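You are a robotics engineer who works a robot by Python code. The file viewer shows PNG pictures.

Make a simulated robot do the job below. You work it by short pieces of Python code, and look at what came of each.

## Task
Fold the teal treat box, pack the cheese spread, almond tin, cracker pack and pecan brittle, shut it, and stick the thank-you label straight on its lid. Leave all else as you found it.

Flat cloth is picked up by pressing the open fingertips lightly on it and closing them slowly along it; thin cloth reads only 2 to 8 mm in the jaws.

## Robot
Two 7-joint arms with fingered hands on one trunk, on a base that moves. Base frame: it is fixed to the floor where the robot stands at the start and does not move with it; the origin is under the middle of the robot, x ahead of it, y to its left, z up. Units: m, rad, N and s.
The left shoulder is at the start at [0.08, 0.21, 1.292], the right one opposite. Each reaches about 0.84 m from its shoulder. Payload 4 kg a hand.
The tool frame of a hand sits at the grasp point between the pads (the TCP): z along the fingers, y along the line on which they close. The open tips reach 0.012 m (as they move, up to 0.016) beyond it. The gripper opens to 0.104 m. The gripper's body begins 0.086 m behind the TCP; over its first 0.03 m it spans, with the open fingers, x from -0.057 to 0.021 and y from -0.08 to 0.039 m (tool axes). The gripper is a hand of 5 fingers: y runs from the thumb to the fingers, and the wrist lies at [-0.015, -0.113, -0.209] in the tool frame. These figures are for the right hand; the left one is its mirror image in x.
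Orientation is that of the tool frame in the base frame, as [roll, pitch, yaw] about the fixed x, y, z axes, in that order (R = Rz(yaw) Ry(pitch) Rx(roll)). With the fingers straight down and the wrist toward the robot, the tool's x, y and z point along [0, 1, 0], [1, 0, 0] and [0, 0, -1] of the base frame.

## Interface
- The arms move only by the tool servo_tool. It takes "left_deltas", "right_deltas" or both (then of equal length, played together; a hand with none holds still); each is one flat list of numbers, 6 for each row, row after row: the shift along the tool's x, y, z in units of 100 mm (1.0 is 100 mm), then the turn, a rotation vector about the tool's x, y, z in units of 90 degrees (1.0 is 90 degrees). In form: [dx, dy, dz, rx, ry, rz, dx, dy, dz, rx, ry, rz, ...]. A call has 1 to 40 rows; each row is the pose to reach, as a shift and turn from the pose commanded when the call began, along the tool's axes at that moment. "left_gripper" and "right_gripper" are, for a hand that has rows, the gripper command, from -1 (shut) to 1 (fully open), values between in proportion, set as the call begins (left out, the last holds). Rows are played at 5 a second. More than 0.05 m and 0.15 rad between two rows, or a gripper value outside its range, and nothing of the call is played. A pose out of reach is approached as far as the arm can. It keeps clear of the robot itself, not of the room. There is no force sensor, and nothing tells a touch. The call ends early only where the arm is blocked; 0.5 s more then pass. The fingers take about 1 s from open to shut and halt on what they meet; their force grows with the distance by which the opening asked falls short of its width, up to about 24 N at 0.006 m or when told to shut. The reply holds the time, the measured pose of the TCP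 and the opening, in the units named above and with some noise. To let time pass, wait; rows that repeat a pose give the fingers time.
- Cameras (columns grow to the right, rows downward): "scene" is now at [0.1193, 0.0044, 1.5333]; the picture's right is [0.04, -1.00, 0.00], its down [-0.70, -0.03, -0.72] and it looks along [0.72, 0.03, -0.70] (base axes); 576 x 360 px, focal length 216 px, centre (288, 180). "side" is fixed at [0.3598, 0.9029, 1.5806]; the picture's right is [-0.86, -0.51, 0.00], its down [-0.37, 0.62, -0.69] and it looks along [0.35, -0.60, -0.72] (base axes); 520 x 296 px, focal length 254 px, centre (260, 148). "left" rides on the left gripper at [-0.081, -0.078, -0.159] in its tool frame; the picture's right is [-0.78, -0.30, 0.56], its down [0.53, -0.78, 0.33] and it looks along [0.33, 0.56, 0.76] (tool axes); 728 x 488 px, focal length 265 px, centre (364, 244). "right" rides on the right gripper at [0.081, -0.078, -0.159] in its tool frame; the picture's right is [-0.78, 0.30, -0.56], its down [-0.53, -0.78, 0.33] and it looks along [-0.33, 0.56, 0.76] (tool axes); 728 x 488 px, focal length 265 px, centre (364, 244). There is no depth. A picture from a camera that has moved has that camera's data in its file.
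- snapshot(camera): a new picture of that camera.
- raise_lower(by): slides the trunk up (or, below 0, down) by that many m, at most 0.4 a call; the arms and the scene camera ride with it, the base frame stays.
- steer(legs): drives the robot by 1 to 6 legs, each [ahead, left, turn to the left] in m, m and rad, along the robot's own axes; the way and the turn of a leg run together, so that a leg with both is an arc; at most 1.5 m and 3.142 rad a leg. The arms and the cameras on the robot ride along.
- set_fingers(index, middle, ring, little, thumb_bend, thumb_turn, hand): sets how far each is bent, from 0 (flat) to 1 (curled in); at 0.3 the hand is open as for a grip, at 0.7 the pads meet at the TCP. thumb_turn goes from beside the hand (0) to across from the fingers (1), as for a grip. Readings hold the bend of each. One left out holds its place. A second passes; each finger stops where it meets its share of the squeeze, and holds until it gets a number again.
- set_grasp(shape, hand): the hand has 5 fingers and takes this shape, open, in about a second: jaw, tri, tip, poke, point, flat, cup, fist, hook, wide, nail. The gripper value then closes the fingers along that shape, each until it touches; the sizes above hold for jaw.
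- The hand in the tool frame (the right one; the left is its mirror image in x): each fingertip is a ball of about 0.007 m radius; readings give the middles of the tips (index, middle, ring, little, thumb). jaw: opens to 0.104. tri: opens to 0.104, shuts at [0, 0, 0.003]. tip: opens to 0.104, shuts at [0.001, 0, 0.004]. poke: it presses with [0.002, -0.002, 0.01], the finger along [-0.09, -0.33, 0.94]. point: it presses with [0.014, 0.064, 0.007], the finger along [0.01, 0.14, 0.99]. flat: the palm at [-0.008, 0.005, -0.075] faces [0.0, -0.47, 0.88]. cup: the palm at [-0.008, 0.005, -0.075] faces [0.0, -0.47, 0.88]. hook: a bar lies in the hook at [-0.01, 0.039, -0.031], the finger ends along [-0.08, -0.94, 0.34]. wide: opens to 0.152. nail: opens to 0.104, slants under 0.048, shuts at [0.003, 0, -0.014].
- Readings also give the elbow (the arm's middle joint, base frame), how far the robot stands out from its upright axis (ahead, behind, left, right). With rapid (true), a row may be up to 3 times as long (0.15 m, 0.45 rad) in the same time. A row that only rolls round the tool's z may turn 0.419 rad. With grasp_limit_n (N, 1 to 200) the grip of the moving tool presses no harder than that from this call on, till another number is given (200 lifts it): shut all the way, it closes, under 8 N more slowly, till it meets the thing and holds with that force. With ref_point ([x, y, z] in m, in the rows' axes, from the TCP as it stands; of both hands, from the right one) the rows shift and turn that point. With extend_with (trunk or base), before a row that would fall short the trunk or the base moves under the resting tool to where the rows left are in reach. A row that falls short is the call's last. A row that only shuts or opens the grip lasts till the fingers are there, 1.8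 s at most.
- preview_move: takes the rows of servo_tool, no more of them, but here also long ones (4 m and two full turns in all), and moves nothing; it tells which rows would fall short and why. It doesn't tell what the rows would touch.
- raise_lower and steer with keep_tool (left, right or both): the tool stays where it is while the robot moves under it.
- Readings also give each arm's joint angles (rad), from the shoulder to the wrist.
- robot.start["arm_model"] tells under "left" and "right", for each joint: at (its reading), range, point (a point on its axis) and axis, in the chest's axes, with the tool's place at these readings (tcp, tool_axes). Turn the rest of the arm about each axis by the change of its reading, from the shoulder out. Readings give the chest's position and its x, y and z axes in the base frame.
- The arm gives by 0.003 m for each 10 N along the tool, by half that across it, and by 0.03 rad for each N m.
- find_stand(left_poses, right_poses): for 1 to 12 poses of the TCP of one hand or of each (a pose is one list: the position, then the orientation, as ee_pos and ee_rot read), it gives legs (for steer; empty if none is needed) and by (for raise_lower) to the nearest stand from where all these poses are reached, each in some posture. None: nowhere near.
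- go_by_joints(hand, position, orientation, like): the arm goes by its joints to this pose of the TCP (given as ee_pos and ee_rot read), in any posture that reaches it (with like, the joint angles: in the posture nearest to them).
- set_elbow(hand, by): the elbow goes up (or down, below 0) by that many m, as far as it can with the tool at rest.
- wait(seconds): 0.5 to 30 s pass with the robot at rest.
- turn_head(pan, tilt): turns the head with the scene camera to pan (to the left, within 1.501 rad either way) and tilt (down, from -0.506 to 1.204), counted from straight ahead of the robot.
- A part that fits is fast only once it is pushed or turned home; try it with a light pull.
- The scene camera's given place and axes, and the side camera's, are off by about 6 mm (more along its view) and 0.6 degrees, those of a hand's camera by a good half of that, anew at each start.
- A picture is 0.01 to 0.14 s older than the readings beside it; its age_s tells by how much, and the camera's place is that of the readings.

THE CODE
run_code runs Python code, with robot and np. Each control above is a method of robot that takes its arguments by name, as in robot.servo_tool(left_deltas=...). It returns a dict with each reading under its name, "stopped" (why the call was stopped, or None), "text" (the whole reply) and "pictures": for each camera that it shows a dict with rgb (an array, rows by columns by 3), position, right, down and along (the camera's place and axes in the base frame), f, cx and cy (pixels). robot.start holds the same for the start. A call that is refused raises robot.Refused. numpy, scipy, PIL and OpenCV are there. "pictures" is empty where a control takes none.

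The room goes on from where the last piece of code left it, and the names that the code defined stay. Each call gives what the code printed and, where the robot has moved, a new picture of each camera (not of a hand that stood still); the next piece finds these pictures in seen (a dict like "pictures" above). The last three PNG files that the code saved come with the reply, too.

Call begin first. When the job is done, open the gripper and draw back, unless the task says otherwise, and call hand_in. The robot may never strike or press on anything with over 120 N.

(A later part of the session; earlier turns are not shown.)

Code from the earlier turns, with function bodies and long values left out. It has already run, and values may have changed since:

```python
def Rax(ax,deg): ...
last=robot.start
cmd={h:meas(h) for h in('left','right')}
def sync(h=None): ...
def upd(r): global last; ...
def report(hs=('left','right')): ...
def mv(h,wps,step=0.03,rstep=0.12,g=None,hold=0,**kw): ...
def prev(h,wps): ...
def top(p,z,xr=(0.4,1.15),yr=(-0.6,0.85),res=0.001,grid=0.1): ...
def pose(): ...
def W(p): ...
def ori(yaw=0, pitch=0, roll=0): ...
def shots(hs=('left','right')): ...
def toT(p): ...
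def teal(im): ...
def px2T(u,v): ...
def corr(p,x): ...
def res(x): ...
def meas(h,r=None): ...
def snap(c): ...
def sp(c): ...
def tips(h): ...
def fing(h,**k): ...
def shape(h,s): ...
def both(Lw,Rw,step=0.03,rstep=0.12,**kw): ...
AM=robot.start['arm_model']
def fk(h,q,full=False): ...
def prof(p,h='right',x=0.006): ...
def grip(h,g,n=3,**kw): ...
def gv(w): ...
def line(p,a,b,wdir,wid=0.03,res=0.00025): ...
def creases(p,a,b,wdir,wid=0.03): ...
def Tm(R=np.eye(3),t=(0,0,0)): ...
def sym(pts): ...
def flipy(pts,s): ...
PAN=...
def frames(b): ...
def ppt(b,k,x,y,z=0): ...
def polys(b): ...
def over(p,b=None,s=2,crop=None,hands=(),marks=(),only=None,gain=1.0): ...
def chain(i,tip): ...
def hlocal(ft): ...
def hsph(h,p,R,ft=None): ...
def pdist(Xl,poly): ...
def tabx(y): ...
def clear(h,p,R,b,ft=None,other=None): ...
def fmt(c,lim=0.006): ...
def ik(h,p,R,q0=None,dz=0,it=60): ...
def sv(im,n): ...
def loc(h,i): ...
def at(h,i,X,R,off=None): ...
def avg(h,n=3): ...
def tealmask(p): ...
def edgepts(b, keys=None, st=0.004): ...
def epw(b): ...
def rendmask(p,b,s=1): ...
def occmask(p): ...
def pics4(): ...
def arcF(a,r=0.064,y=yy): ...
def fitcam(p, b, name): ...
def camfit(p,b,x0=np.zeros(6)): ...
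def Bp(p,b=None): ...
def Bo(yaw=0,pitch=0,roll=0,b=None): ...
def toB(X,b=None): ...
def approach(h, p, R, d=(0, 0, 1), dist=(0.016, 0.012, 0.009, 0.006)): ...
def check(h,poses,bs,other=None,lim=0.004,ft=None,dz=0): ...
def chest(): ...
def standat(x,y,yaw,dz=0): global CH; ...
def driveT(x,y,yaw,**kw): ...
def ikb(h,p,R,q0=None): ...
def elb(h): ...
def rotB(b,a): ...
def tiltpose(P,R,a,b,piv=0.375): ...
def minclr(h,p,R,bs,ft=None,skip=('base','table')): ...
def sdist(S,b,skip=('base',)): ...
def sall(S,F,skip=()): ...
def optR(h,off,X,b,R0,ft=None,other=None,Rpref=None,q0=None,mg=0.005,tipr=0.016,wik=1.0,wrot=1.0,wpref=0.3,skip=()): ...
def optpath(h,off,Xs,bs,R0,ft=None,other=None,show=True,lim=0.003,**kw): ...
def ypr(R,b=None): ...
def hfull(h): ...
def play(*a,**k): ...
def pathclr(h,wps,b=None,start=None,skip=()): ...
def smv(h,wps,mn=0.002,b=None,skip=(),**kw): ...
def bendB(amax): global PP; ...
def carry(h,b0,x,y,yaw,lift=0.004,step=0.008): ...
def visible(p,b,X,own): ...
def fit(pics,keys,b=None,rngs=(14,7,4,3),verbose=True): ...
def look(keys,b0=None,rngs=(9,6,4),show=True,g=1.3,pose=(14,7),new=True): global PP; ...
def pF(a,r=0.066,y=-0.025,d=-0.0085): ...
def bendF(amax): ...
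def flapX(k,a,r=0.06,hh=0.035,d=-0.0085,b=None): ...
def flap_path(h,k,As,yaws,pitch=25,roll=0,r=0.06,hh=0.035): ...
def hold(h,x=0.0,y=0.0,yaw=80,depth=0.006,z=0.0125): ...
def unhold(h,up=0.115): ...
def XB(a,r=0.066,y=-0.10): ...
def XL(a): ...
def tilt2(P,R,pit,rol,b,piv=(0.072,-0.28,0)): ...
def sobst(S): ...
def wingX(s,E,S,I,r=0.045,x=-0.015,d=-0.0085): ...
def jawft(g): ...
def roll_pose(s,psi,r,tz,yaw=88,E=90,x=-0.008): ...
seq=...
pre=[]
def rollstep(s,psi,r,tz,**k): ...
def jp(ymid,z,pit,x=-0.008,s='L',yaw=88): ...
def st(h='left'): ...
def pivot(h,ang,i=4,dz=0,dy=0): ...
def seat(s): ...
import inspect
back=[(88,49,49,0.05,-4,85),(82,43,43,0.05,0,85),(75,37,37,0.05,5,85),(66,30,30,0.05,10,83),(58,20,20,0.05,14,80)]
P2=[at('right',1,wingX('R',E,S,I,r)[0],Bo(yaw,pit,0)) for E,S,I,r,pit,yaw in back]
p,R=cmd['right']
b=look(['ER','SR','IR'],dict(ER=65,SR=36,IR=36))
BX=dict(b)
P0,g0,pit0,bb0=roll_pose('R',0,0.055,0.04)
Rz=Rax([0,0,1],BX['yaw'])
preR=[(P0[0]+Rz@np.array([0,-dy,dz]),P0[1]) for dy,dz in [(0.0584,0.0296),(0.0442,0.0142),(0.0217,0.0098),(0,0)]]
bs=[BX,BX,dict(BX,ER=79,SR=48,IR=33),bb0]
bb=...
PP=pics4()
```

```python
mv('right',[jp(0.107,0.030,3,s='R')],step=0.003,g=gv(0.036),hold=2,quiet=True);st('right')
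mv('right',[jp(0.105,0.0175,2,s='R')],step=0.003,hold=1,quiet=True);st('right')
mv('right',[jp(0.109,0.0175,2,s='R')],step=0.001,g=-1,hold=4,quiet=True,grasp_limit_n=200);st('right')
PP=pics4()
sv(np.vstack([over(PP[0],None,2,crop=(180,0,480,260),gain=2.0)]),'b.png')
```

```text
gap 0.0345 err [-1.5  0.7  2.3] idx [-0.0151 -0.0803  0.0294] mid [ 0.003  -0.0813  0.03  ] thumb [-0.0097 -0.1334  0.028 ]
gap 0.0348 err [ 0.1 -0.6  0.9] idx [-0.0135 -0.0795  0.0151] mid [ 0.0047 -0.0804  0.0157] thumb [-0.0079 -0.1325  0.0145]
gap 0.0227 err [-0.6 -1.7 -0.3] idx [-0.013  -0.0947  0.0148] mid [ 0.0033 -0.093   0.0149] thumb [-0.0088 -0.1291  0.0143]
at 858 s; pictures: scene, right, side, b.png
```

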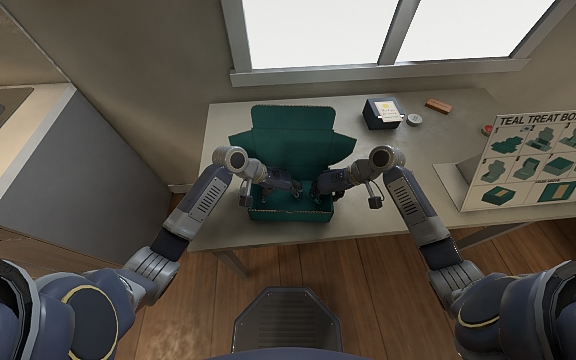

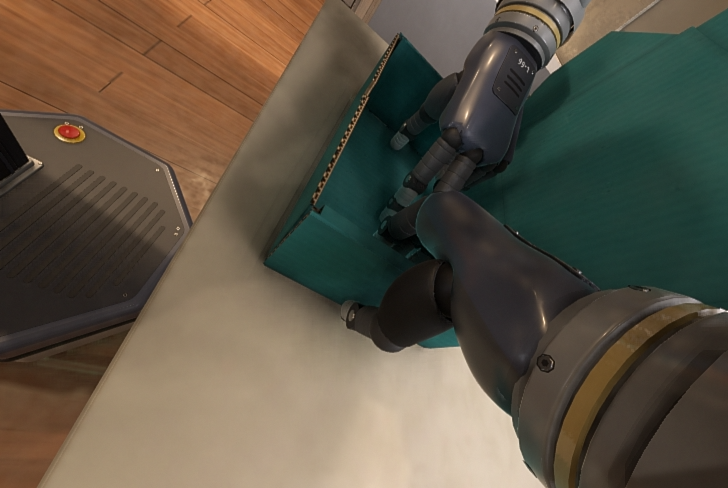

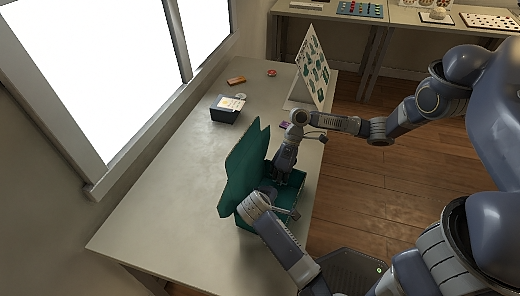

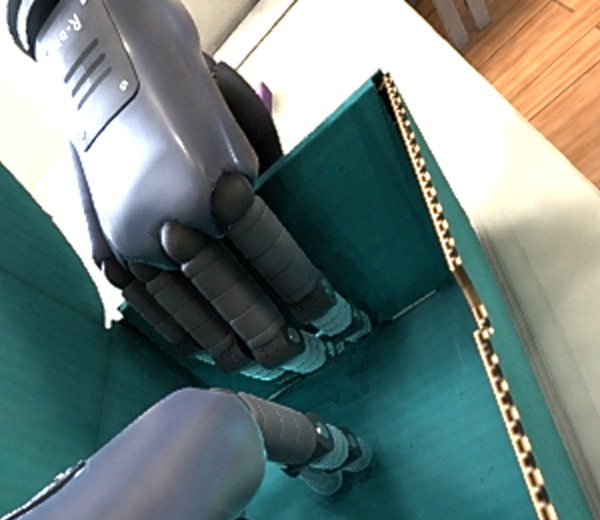

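```python
Pk=cmd['right']
for k in range(3):
    mv('right',[pivot('right',4,dz=0.0007,dy=-0.001)],step=0.001,rstep=0.02,hold=3,quiet=True);st('right')
    if last['right_finger_gap']<0.012: break
PP=pics4()
sv(np.vstack([over(PP[0],None,2,crop=(180,0,480,260),gain=2.0)]),'b.png')
```

```text
gap 0.0156 err [ 0.1 -3.  -2.2] idx [-0.0129 -0.1013  0.0161] mid [ 0.0034 -0.1004  0.0172] thumb [-0.0081 -0.1259  0.0144]
gap 0.0091 err [-0.6 -2.7 -2.5] idx [-0.0126 -0.1061  0.0169] mid [ 0.0033 -0.1042  0.0182] thumb [-0.0082 -0.1239  0.015 ]
at 864 s; pictures: scene, right, side, b.png
```

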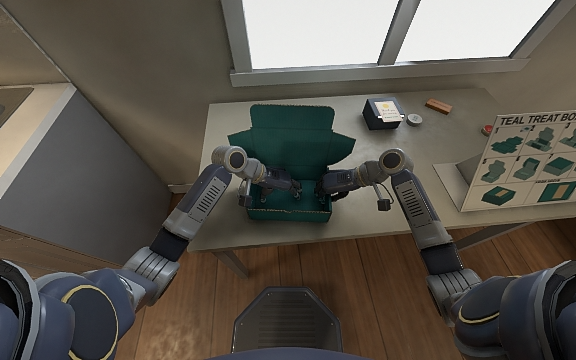

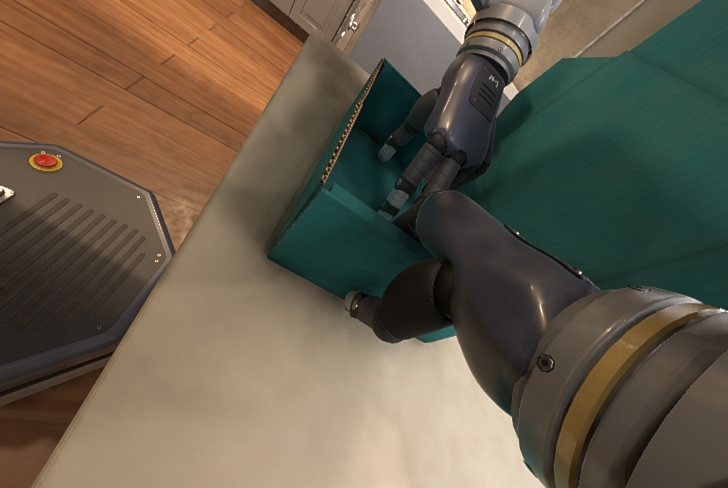

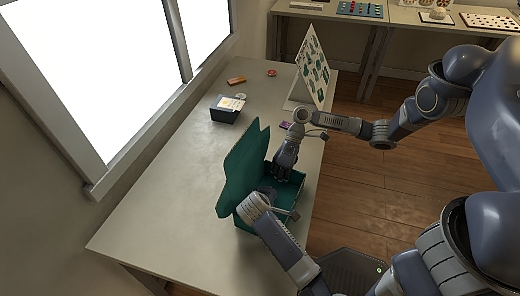

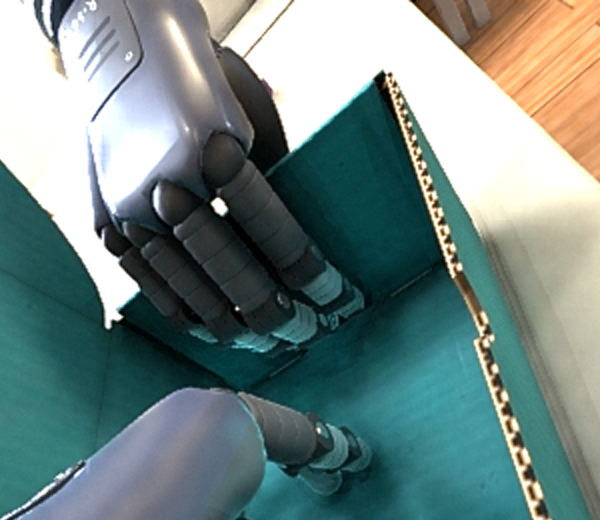

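```python
mv('right',[jp(0.1145,0.0175,2,s='R')],step=0.001,rstep=0.03,hold=2,quiet=True);st('right')
grip('right',gv(0.045),n=5);st('right')
p,R=cmd['right'];mv('right',[(p+[0,0,0.10],R)],step=0.012,quiet=True)
b=look(['ER','SR','IR','B','F'],dict(ER=90,SR=90,IR=90))
sv(np.vstack([over(PP[0],None,2,crop=(180,0,480,260),gain=2.0)]),'c.png')
```

```text
gap 0.0086 err [-0.1  0.5  0.7] idx [-0.0151 -0.1053  0.0156] mid [ 0.0035 -0.1041  0.0153] thumb [-0.0079 -0.1241  0.0159]
gap 0.0444 err [-0.3  0.6  1.4] idx [-0.013  -0.0845  0.0161] mid [ 0.0045 -0.0857  0.0153] thumb [-0.0101 -0.1446  0.0141]
fit x=-10.5(0.2) y=46.6(0.4) yaw=-5.8(0.1) ER=89.1(0.6) SR=63.8(7.2) IR=92.4(30.0) B=85.8(0.2) F=88.5(0.3) n [299, 302, 404, 274] med 0.54
at 872 s; pictures: scene, right, side, b.png, c.png
```

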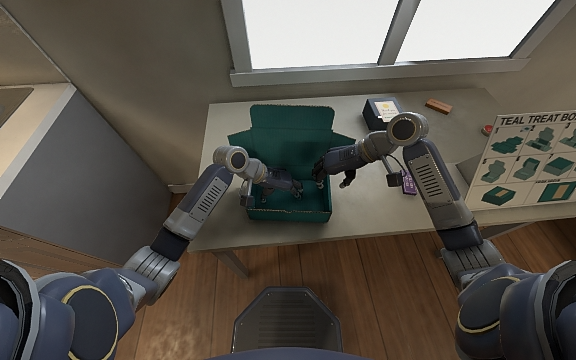

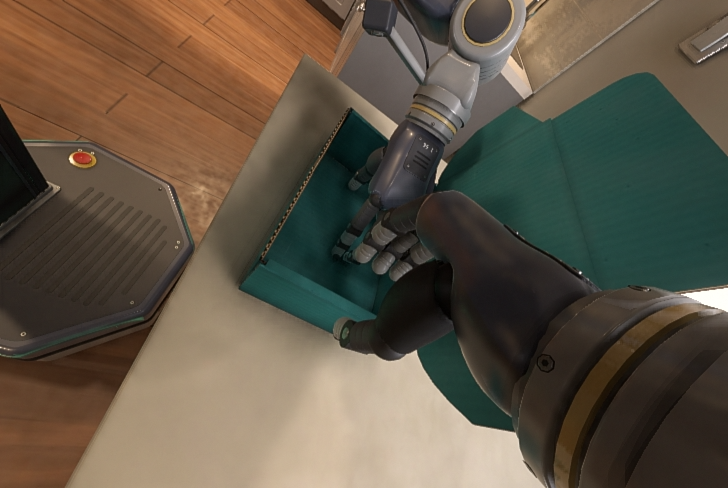

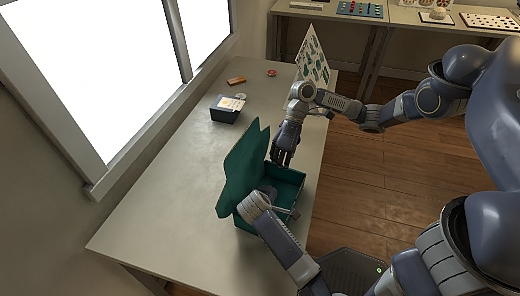

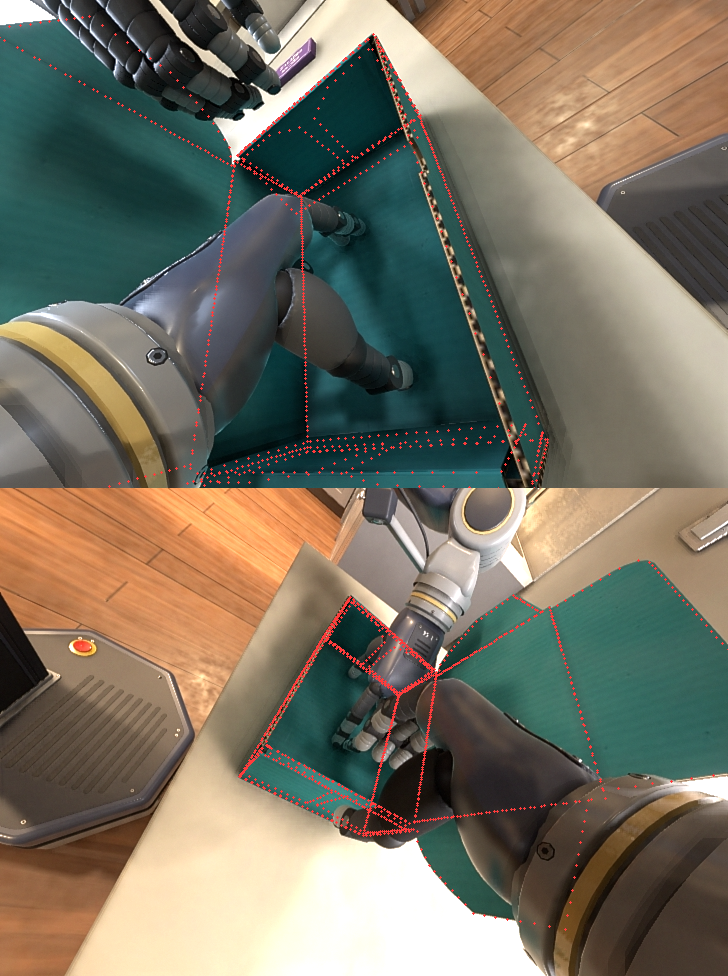

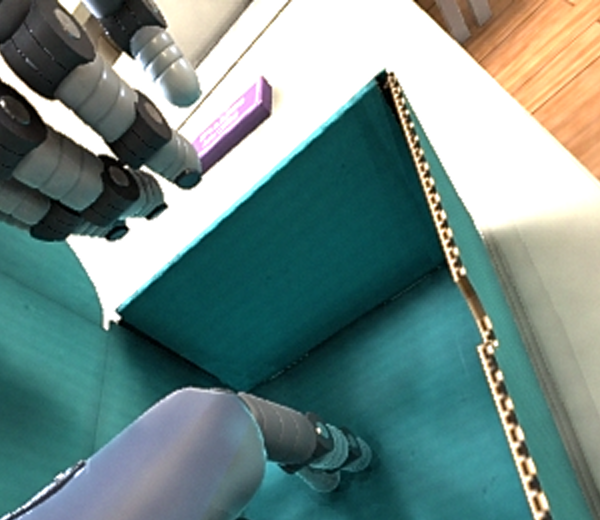

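```python
BX=dict(b,ER=90,SR=90,IR=90)
seat('R')
for k in PAN: print(k,PAN[k][0],np.round(PAN[k][1],4),PAN[k][2],np.round(PAN[k][3],4).tolist())
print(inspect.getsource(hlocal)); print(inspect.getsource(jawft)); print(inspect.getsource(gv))
```

```text
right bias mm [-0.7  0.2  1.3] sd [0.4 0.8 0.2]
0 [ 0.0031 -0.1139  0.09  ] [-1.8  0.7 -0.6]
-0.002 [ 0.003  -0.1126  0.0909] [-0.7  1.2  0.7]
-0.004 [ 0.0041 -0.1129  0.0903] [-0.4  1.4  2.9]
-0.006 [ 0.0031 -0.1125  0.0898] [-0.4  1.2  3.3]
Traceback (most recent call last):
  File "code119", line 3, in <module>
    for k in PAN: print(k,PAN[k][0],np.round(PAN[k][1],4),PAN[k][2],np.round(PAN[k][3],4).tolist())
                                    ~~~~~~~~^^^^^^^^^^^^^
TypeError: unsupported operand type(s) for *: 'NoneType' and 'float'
at 882 s; pictures: scene, right, side
```

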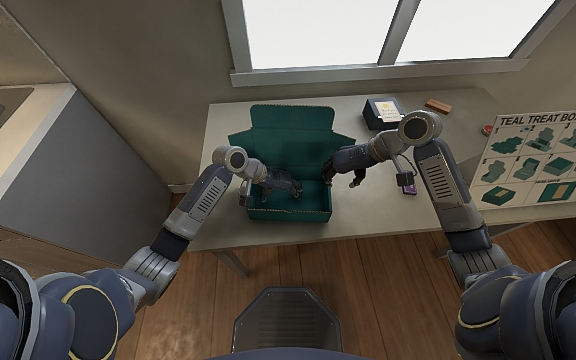

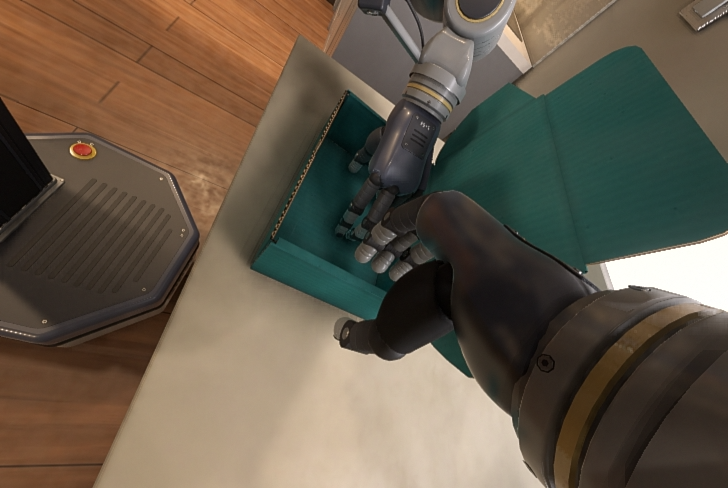

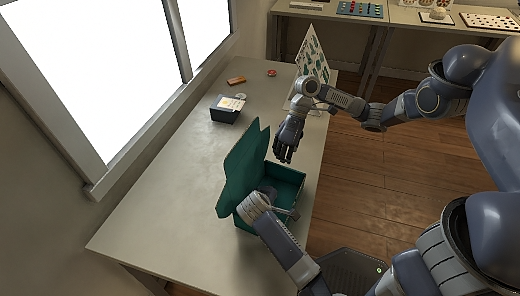

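```python
for k in PAN:
    if PAN[k][0]: print(k,PAN[k][0],np.round(PAN[k][1],4),PAN[k][2],np.round(PAN[k][3],4).tolist())
print(toB(polys(BX)['DR']).round(3))
```

```text
F base [-0.0764  0.    ] 180 [[0.0, 0.117], [0.0777, 0.117], [0.0777, -0.117], [0.0, -0.117]]
B base [0.0764 0.    ] 0 [[0.0, 0.117], [0.0783, 0.117], [0.0783, -0.117], [0.0, -0.117]]
Lid B [0.0783 0.    ] 0 [[0.0, 0.1095], [0.1493, 0.1095], [0.1493, -0.1095], [0.0, -0.1095]]
T Lid [0.1493 0.    ] 0 [[0.0, 0.1045], [0.056, 0.1045], [0.067, 0.099], [0.071, 0.088], [0.071, -0.088], [0.067, -0.099], [0.056, -0.1045], [0.0, -0.1045]]
DL Lid [0.     0.1095] 90 [[0.0, -0.003], [0.02, -0.007], [0.04, -0.024], [0.0685, -0.065], [0.0685, -0.118], [0.0, -0.141]]
DR Lid [ 0.     -0.1095] -90 [[0.0, 0.003], [0.02, 0.007], [0.04, 0.024], [0.0685, 0.065], [0.0685, 0.118], [0.0, 0.141]]
BL B [0.    0.117] 90 [[0.0, -0.003], [0.07, -0.003], [0.072, -0.006], [0.072, -0.06], [0.047, -0.0725], [0.0, -0.0755]]
BR B [ 0.    -0.117] -90 [[0.0, 0.003], [0.07, 0.003], [0.072, 0.006], [0.072, 0.06], [0.047, 0.0725], [0.0, 0.0755]]
FR F [0.    0.117] 90 [[0.0, -0.003], [0.07, -0.003], [0.072, -0.006], [0.072, -0.06], [0.047, -0.0725], [0.0, -0.0755]]
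FL F [ 0.    -0.117] -90 [[0.0, 0.003], [0.07, 0.003], [0.072, 0.006], [0.072, 0.06], [0.047, 0.0725], [0.0, 0.0755]]
EL base [0.     0.1198] 90 [[0.0, 0.0775], [0.0784, 0.0775], [0.0784, -0.0775], [0.0, -0.0775]]
SL EL [0.0784 0.    ] 0 [[0.0, 0.0735], [0.0065, 0.0735], [0.0065, -0.0735], [0.0, -0.0735]]
IL SL [0.0065 0.    ] 0 [[0.0, 0.0735], [0.076, 0.071], [0.076, -0.071], [0.0, -0.0735]]
ER base [ 0.     -0.1198] -90 [[0.0, 0.0775], [0.0784, 0.0775], [0.0784, -0.0775], [0.0, -0.0775]]
SR ER [0.0784 0.    ] 0 [[0.0, 0.0735], [0.0065, 0.0735], [0.0065, -0.0735], [0.0, -0.0735]]
IR SR [0.0065 0.    ] 0 [[0.0, 0.0735], [0.076, 0.071], [0.076, -0.071], [0.0, -0.0735]]
[[ 0.082 -0.109  0.082]
 [ 0.083 -0.129  0.086]
 [ 0.084 -0.149  0.103]
 [ 0.086 -0.178  0.144]
 [ 0.089 -0.178  0.197]
 [ 0.089 -0.109  0.22 ]]
at 882 s; pictures: none, as the robot has not moved
```

```python
R=Bo(5,5,0)
w=[(Bp((-0.01,-0.16,0.16)),Bo(60,0,0)),(Bp((0.02,-0.17,0.25)),Bo(15,5,0)),(Bp((0.086,-0.147,0.25)),R),(Bp((0.086,-0.147,0.185)),R)]
print(pathclr('right',w));prev('right',w)
smv('right',w,step=0.02)
for dx in (0.066,0.056,0.048):
    mv('right',[(Bp((dx,-0.147,0.185)),R)],step=0.004,quiet=True)
b=look(['B','Lid','DR','DL'],dict(B=89.5),show=True)
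```

```text
(np.float64(0.01754379358397027), (35, 40, 'index3', 'box'), np.float64(0.09204009378944578))
every row is in reach
right fingertips at the last pose, as now bent (base frame): [[0.697, 0.359, 0.983], [0.701, 0.342, 0.983], [0.703, 0.326, 0.987], [0.707, 0.312, 1.0], [0.639, 0.342, 0.979]]
right pos [ 0.0613 -0.1084  0.1844] err mm [ 1.  -0.1 -0.6] rot err deg [ 0.1  0.2 -0.2] gap 0.0454
fit x=-11.1(0.2) y=47.0(0.3) yaw=-5.6(0.1) B=88.0(1.2) Lid=6.6(1.5) DR=3.2(1.5) DL=2.6(3.2) n [312, 164, 415, 269] med 0.52
at 891 s; pictures: scene, right, side, b.png
```

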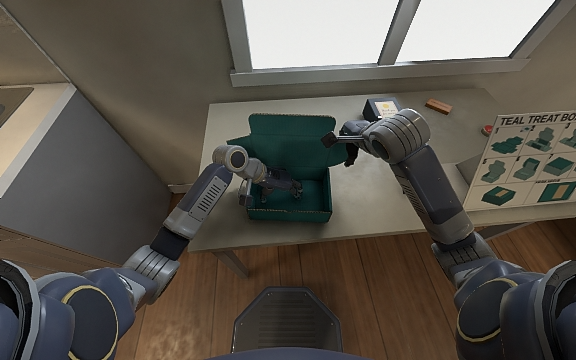

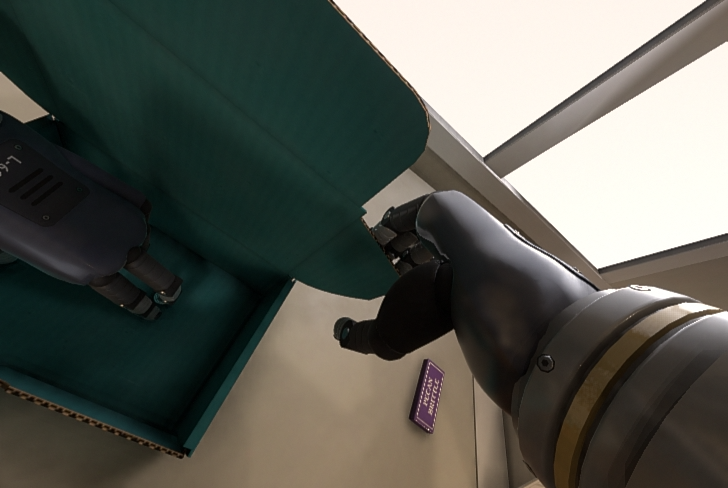

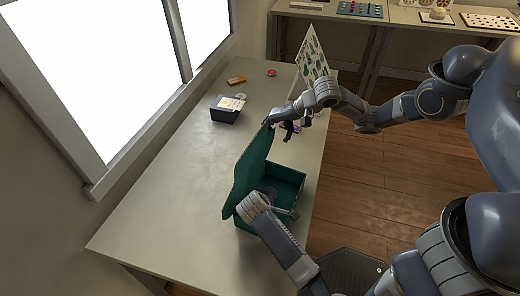

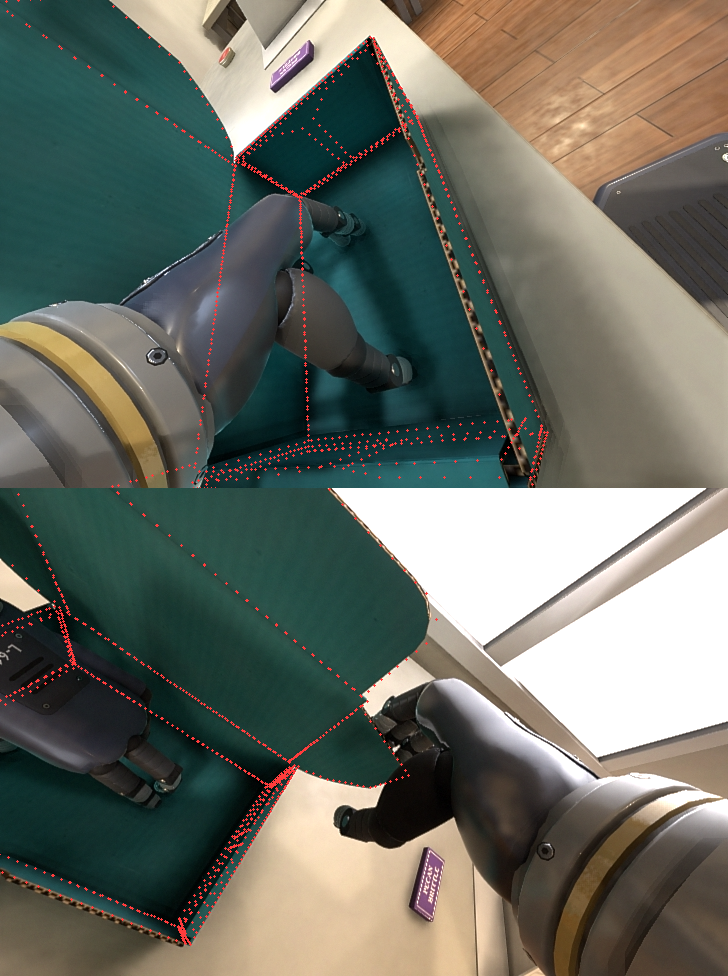

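```python
mv('right',[(Bp((0.039,-0.147,0.185)),R)],step=0.003,quiet=True,hold=2)
mv('right',[(Bp((0.075,-0.147,0.185)),R)],step=0.005,quiet=True)
mv('right',[(Bp((0.075,-0.150,0.25)),R)],step=0.015,quiet=True)
smv('right',[(Bp((0.0,-0.19,0.25)),Bo(25,5,0))],step=0.02,quiet=True,b=dict(BX,B=89,Lid=4))
b=look(['B','F','Lid','DR','DL','T'],dict(B=88.5,Lid=3),show=True)
```

```text
fit x=-10.7(0.2) y=46.1(0.3) yaw=-5.6(0.1) B=89.6(1.2) F=88.6(0.2) Lid=3.5(1.7) DR=2.2(1.5) DL=3.2(3.1) T=0.5(1.9) n [311, 416, 459, 334] med 0.43
at 900 s; pictures: scene, right, side, b.png
```

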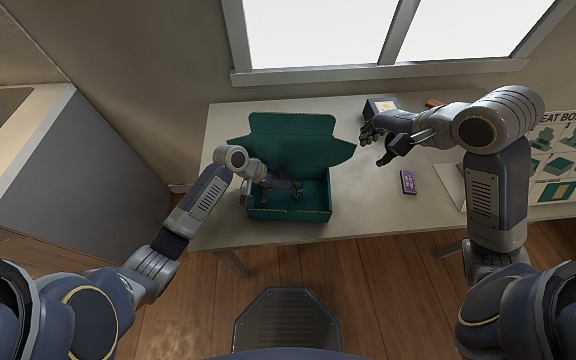

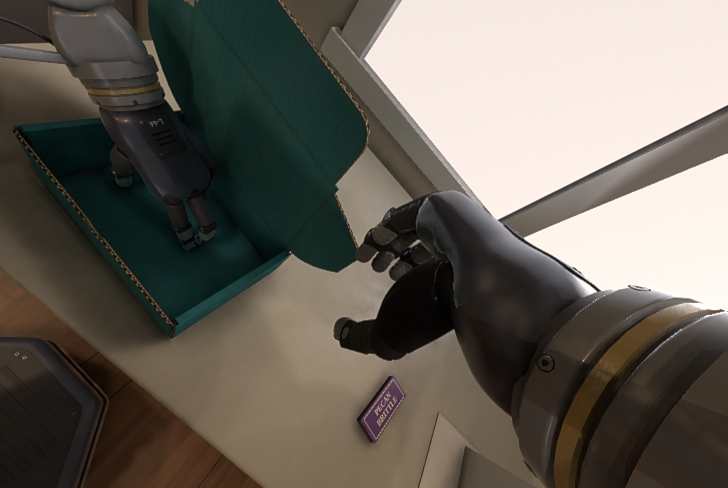

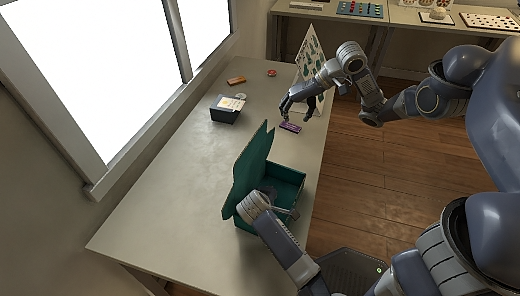

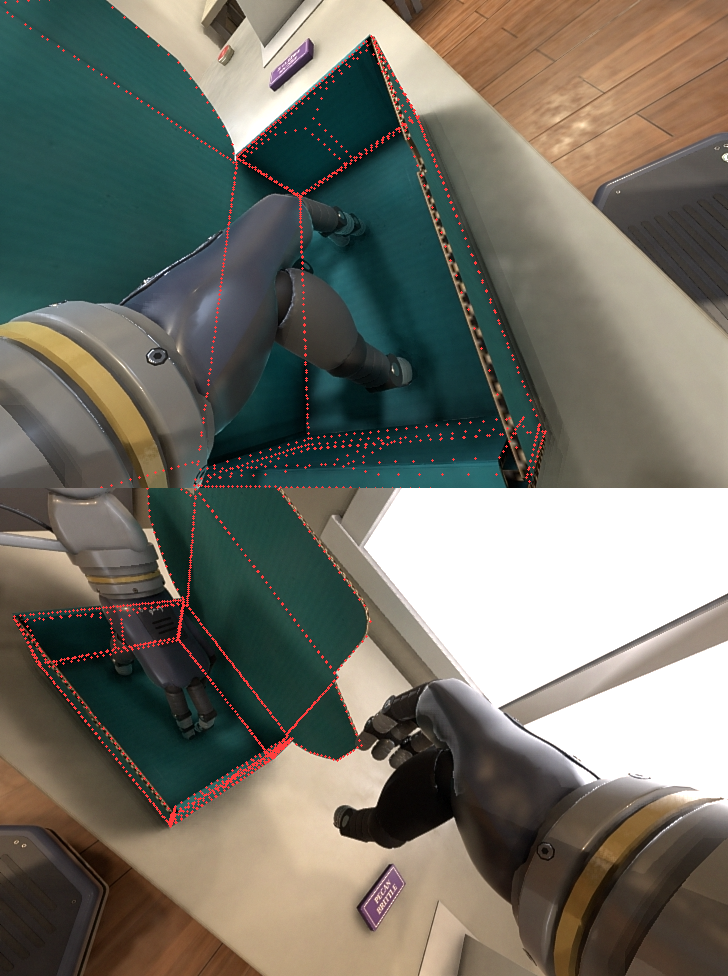

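```python
BX=dict(b)
p,R=cmd['left'];mv('left',[(p+[0,0,0.02],R)],step=0.008,quiet=True)
smv('left',[(p+[-0.012,0,0.06],R),(p+[-0.02,0,0.13],R)],step=0.02,quiet=True,mn=-0.002)
b=look(['B','F','Lid'],show=True);BX=dict(b)
print({k:(v if not isinstance(v,list) or len(str(v))<200 else '...') for k,v in last.items() if k not in('pictures','text')})
```

```text
fit x=1.2(0.4) y=46.1(0.3) yaw=-5.7(0.2) B=97.3(0.9) F=82.9(0.7) Lid=-4.1(1.3) n [375, 372, 256, 204] med 0.7
{'stopped': None, 'time_s': 905.1, 'left_ee_pos': [0.5422, 0.51, 0.9355], 'left_ee_rot': [-3.137, 0.003, 0.275], 'left_finger_gap': 0.1015, 'left_shape': 'tri', 'left_bend': [0.3, 0.3, 0.95, 0.96, 0.22, 0.97], 'left_fingertips': [[-0.0089, 0.0586, 0.0034], [0.0086, 0.0589, 0.0038], [0.0253, -0.0077, -0.0548], [0.0362, -0.0088, -0.0616], [-0.0005, -0.0602, 0.0011]], 'left_joint angles': [0.454, 0.674, -0.92, 1.747, 1.033, -1.6, -0.625], 'left_elbow': [0.319, 0.7625, 0.9781], 'right_ee_pos': [0.5899, 0.2958, 1.0508], 'right_ee_rot': [3.054, -0.001, 2.1], 'right_finger_gap': 0.0456, 'right_shape': 'jaw', 'right_bend': [0.53, 0.52, 0.53, 0.53, 0.53, 1.0], 'right_fingertips': [[0.006, 0.0292, 0.0043], [-0.0112, 0.0303, 0.0043], [-0.0262, 0.0301, 0.0003], [-0.0417, 0.0327, -0.0129], [0.0006, -0.0309, 0.0038]], 'right_joint angles': [0.939, 0.829, -0.843, 2.164, 0.883, -1.758, 0.192], 'right_elbow': [0.3742, 0.0714, 1.0083], "left joints allow a turn about the tool's z of": [2.793, -1.745], 'trunk travel left (down, up)': [-0.596, 0.244], 'robot x, y, heading': [0.1311, 0.4323, 0.138], 'stands out': [0.503, 0.27, 0.371, 0.463], 'chest position': [0.1311, 0.4295, 1.2213], 'chest axes': [[0.99, 0.1413, -0.0023], [-0.1413, 0.99, 0.0004], [0.0024, -0.0001, 1.0]], 'head pan, tilt': [0.0, 1.0]}
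at 905 s; pictures: scene, left, side, b.png
```

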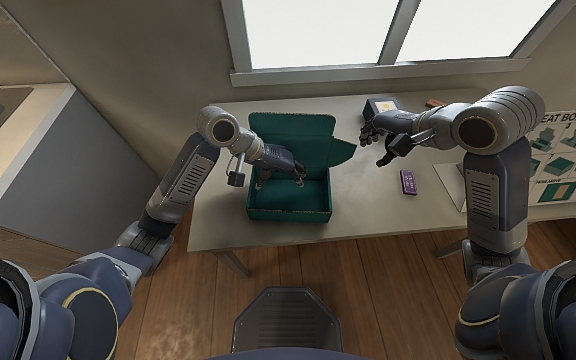

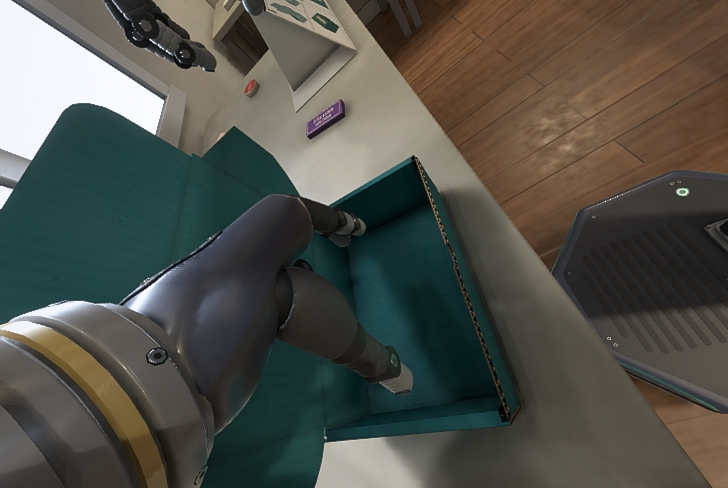

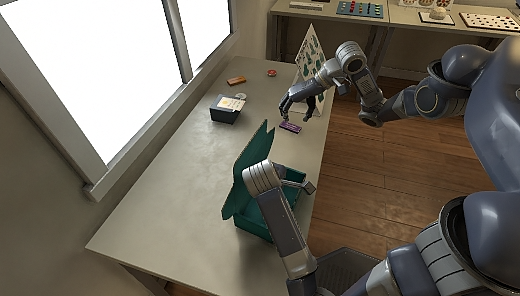

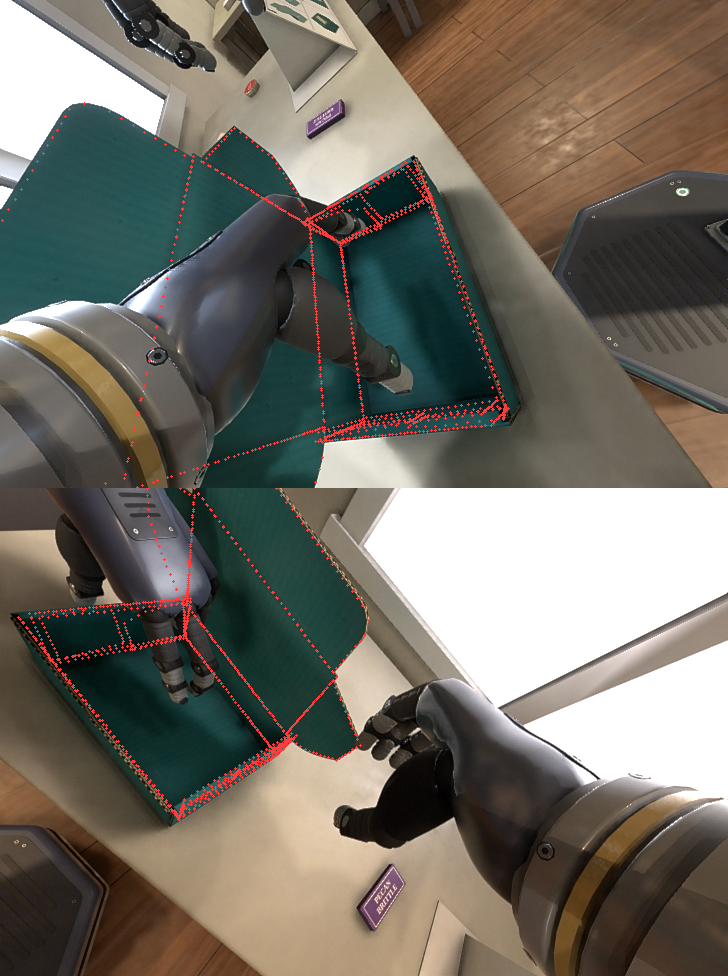

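```python
BX=dict(BX,x=-0.0107,y=0.0461,yaw=-5.6,B=89.6,F=88.6,Lid=3.5)
b=look(['B','F','Lid'],rngs=(4,3),pose=None,show=False,new=False)
smv('left',[(np.array([-0.11,0.13,0.15]),ori(-50,0,0))],step=0.02,quiet=True)
upd(robot.raise_lower(by=0.17));sync()
report()
print(chest()[0])
shape('left','jaw')
smv('left',[(np.array([-0.14,0.25,0.34]),ori(-30,10,0))],step=0.03,quiet=True)
print(elb('left'),elb('right'))
S,N=hfull('left');print(S[:,2].min(),S[:,0].max());S,N=hfull('right');print(S[:,2].min(),S[:,0].max())
```

```text
fit x=-10.3(0.2) y=47.2(0.3) yaw=-5.7(0.1) B=89.7(0.9) F=88.5(0.3) Lid=3.2(1.3) n [435, 425, 484, 202] med 0.52
left pos [-0.1097  0.1297  0.3174] err mm [0. 0. 0.] rot err deg [0. 0. 0.] gap 0.1015
right pos [-0.0284 -0.1433  0.4217] err mm [0. 0. 0.] rot err deg [0. 0. 0.] gap 0.0456
[-0.4513  0.0783  0.59  ]
NOTE ["left hand out of reach, approached as far as the arm can: row 4 (row 4: the arm would meet the robot's body; short by 0.022 m and 0.07 rad)", "left joints allow a turn about the tool's z of: [4.189, 0.0]"]
left pos [-0.1312  0.2048  0.3321] err mm [  8.8 -45.2  -7.9] rot err deg [ 2.4  3.2 -7.3] gap 0.0984
Traceback (most recent call last):
  File "code62", line 13, in smv
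    return mv(h,wps,**kw)
  File "code3", line 61, in mv
    return play(L=ps,lg=g,**kw) if h=='left' else play(Rr=ps,rg=g,**kw)
           ~~~~^^^^^^^^^^^^^^^^
  File "code61", line 7, in play
    with contextlib.redirect_stdout(buf): return _p2(*a,**k)
                                                 ~~~^^^^^^^^
  File "code57", line 18, in play
    raise RuntimeError('fell short')
RuntimeError: fell short
at 912 s; pictures: scene, right, left, side
```

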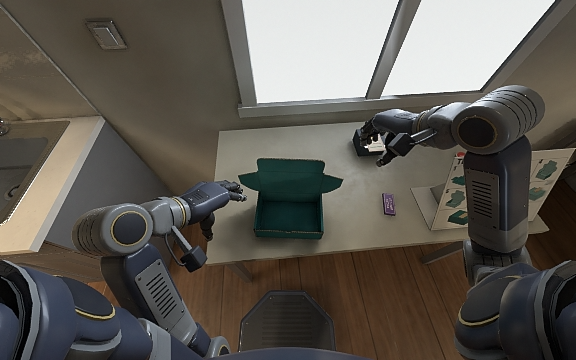

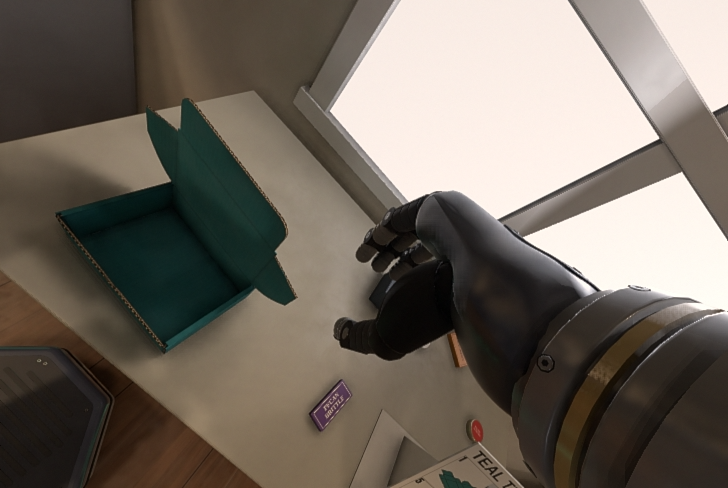

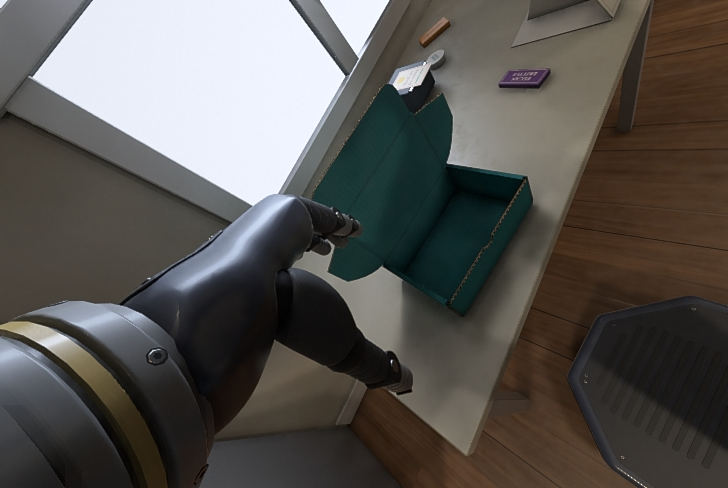

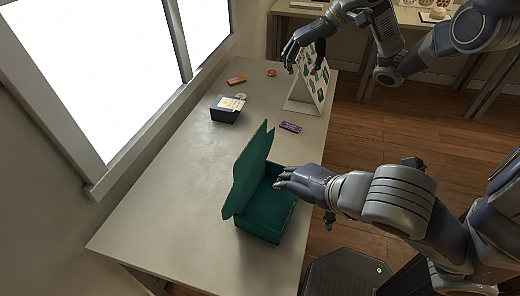

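```python
sync()
print(last['left_joint angles'],elb('left'))
w=[(np.array([-0.03,0.23,0.36]),ori(-30,10,0))]
prev('left',w)
q,e,m=ik('left',*w[0],AM['left']['at']);print(q.round(2),e,m)
smv('left',w,step=0.02)
print(last['left_joint angles'],elb('left'))
```

```text
[1.026, -0.206, -0.799, 2.522, 0.415, -1.826, -0.651] [-0.4152  0.2307  0.3   ]
every row is in reach
left fingertips at the last pose, as now bent (base frame): [[0.568, 0.637, 1.168], [0.574, 0.653, 1.167], [0.58, 0.669, 1.171], [0.579, 0.685, 1.189], [0.459, 0.68, 1.148]]
[ 0.48  0.25 -0.29  2.26  0.53 -1.75 -0.34] 1.8607009536946604e-06 0.2600025490244935
left pos [-0.0288  0.2306  0.3588] err mm [ 1.2  0.6 -1.2] rot err deg [-0.1  0.   0. ] gap 0.0984
[0.976, 0.321, -0.843, 2.272, 0.618, -1.655, -0.206] [-0.3204  0.3592  0.3023]
at 914 s; pictures: scene, left, side
```

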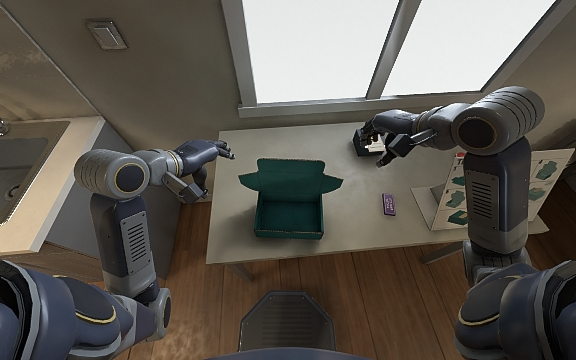

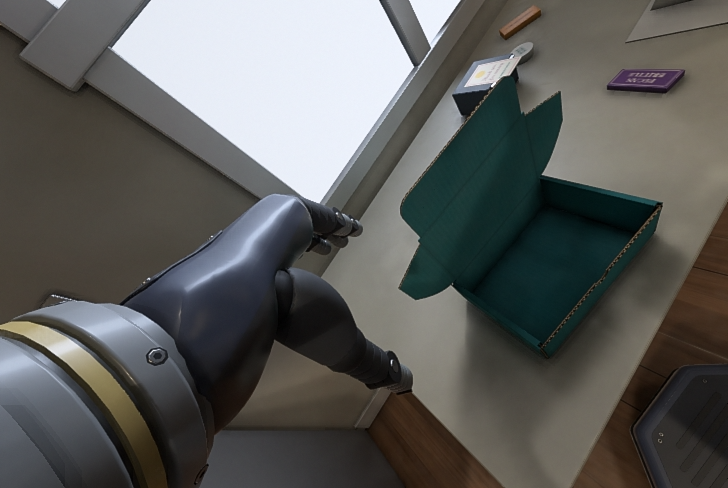

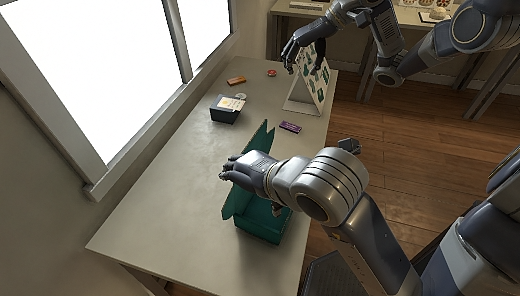

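```python
for h in('left','right'):
    S,N=hfull(h);print(h,(S[:,2]-S[:,3])[S[:,0]>-0.15].min(),elb(h))
driveT(-0.43,-0.36,-3)
report()
upd(robot.turn_head(pan=-0.2,tilt=0.9))
PP=pics4();PG=[PP]
sv(np.hstack([top(PP[2],0.0,(0.1,0.55),(-0.95,-0.2),0.001),top(PP[0],0.0,(0.1,0.55),(-0.95,-0.2),0.001)]),'b.png')
```

```text
left 0.3392041141271448 [-0.3204  0.3592  0.3023]
right 0.4057120183703638 [-0.2833 -0.3241  0.3796]
None [0.2379 0.003  0.154 ]
left pos [-0.0089 -0.208   0.3598] err mm [0. 0. 0.] rot err deg [0. 0. 0.] gap 0.0984
right pos [-0.0028 -0.5812  0.4201] err mm [0. 0. 0.] rot err deg [0. 0. 0.] gap 0.0456
at 918 s; pictures: scene, right, left, side, b.png
```

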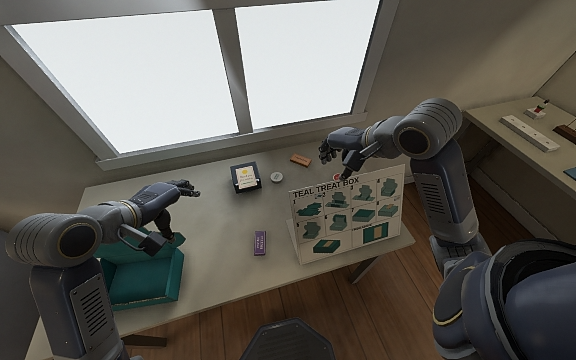

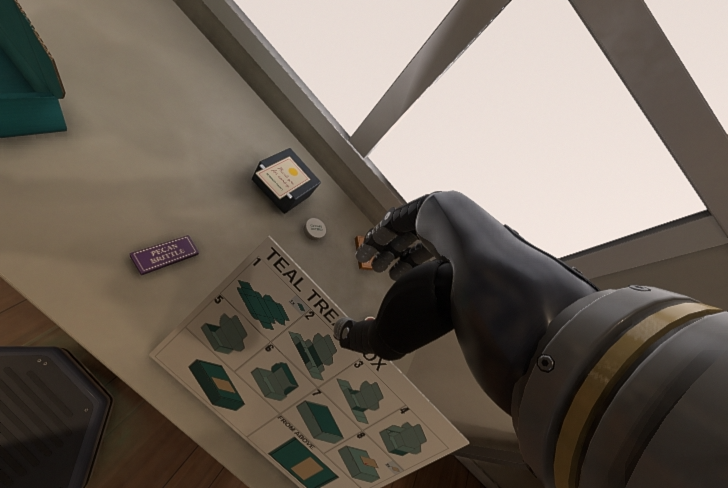

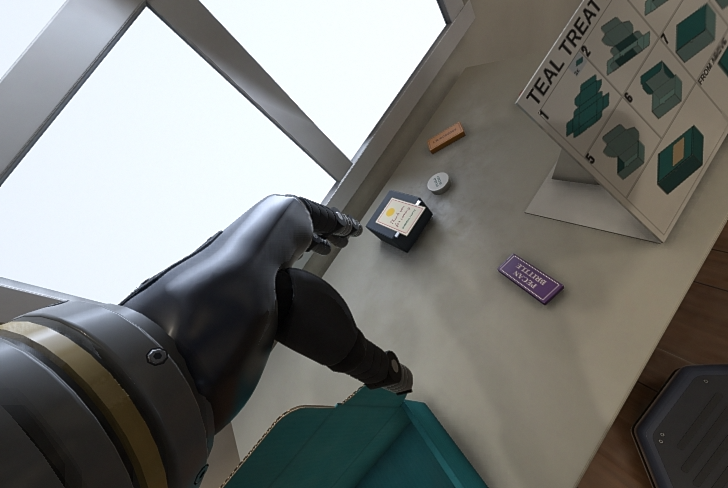

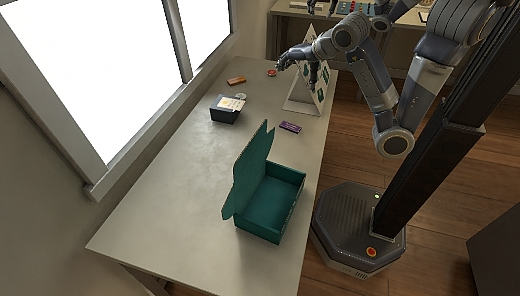

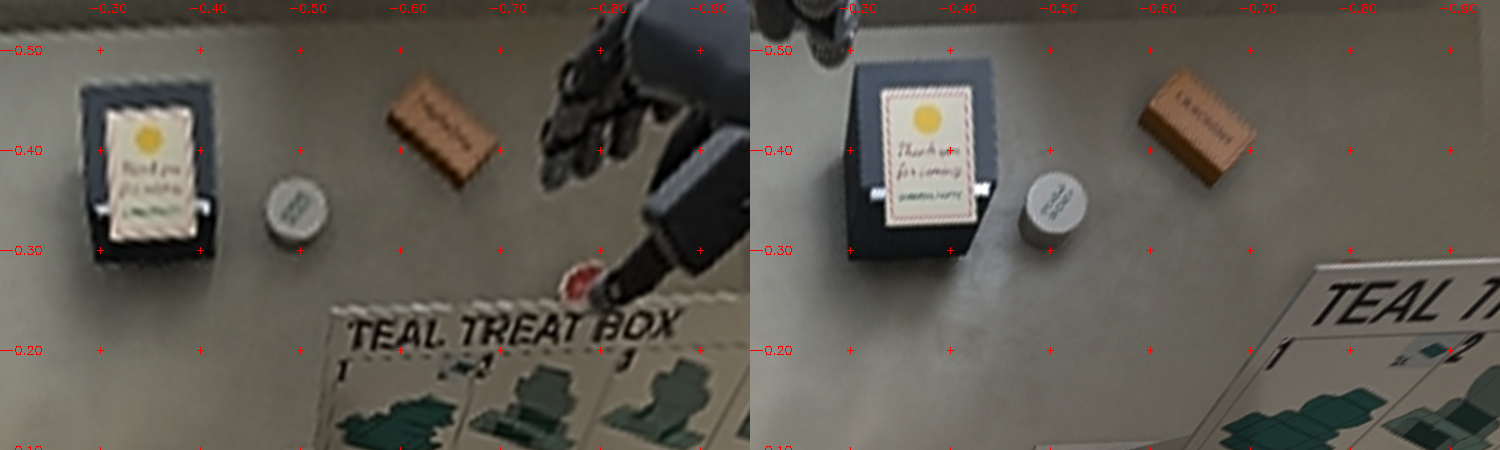

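```python
w=[(np.array([0.16,-0.27,0.33]),ori(-35,5,0))]
prev('left',w);smv('left',w,step=0.03,quiet=True);print(elb('left'))
A1=snap('left')
w=[(np.array([0.25,-0.36,0.26]),ori(-30,5,0))]
prev('left',w);smv('left',w,step=0.03,quiet=True);print(elb('left'))
A2=snap('left')
sv(np.vstack([over(A1,None,2,crop=(300,0,728,300)),over(A2,None,2,crop=(300,0,728,300))]),'b.png')
```

```text
every row is in reach
left fingertips at the last pose, as now bent (base frame): [[0.852, 0.178, 1.133], [0.859, 0.194, 1.132], [0.866, 0.209, 1.136], [0.868, 0.225, 1.155], [0.746, 0.231, 1.123]]
[-0.1639 -0.0504  0.3757]
every row is in reach
left fingertips at the last pose, as now bent (base frame): [[0.961, 0.113, 1.063], [0.966, 0.129, 1.062], [0.972, 0.145, 1.066], [0.972, 0.16, 1.084], [0.85, 0.156, 1.053]]
[-0.1068 -0.1228  0.4042]
at 922 s; pictures: scene, left, side, b.png
```

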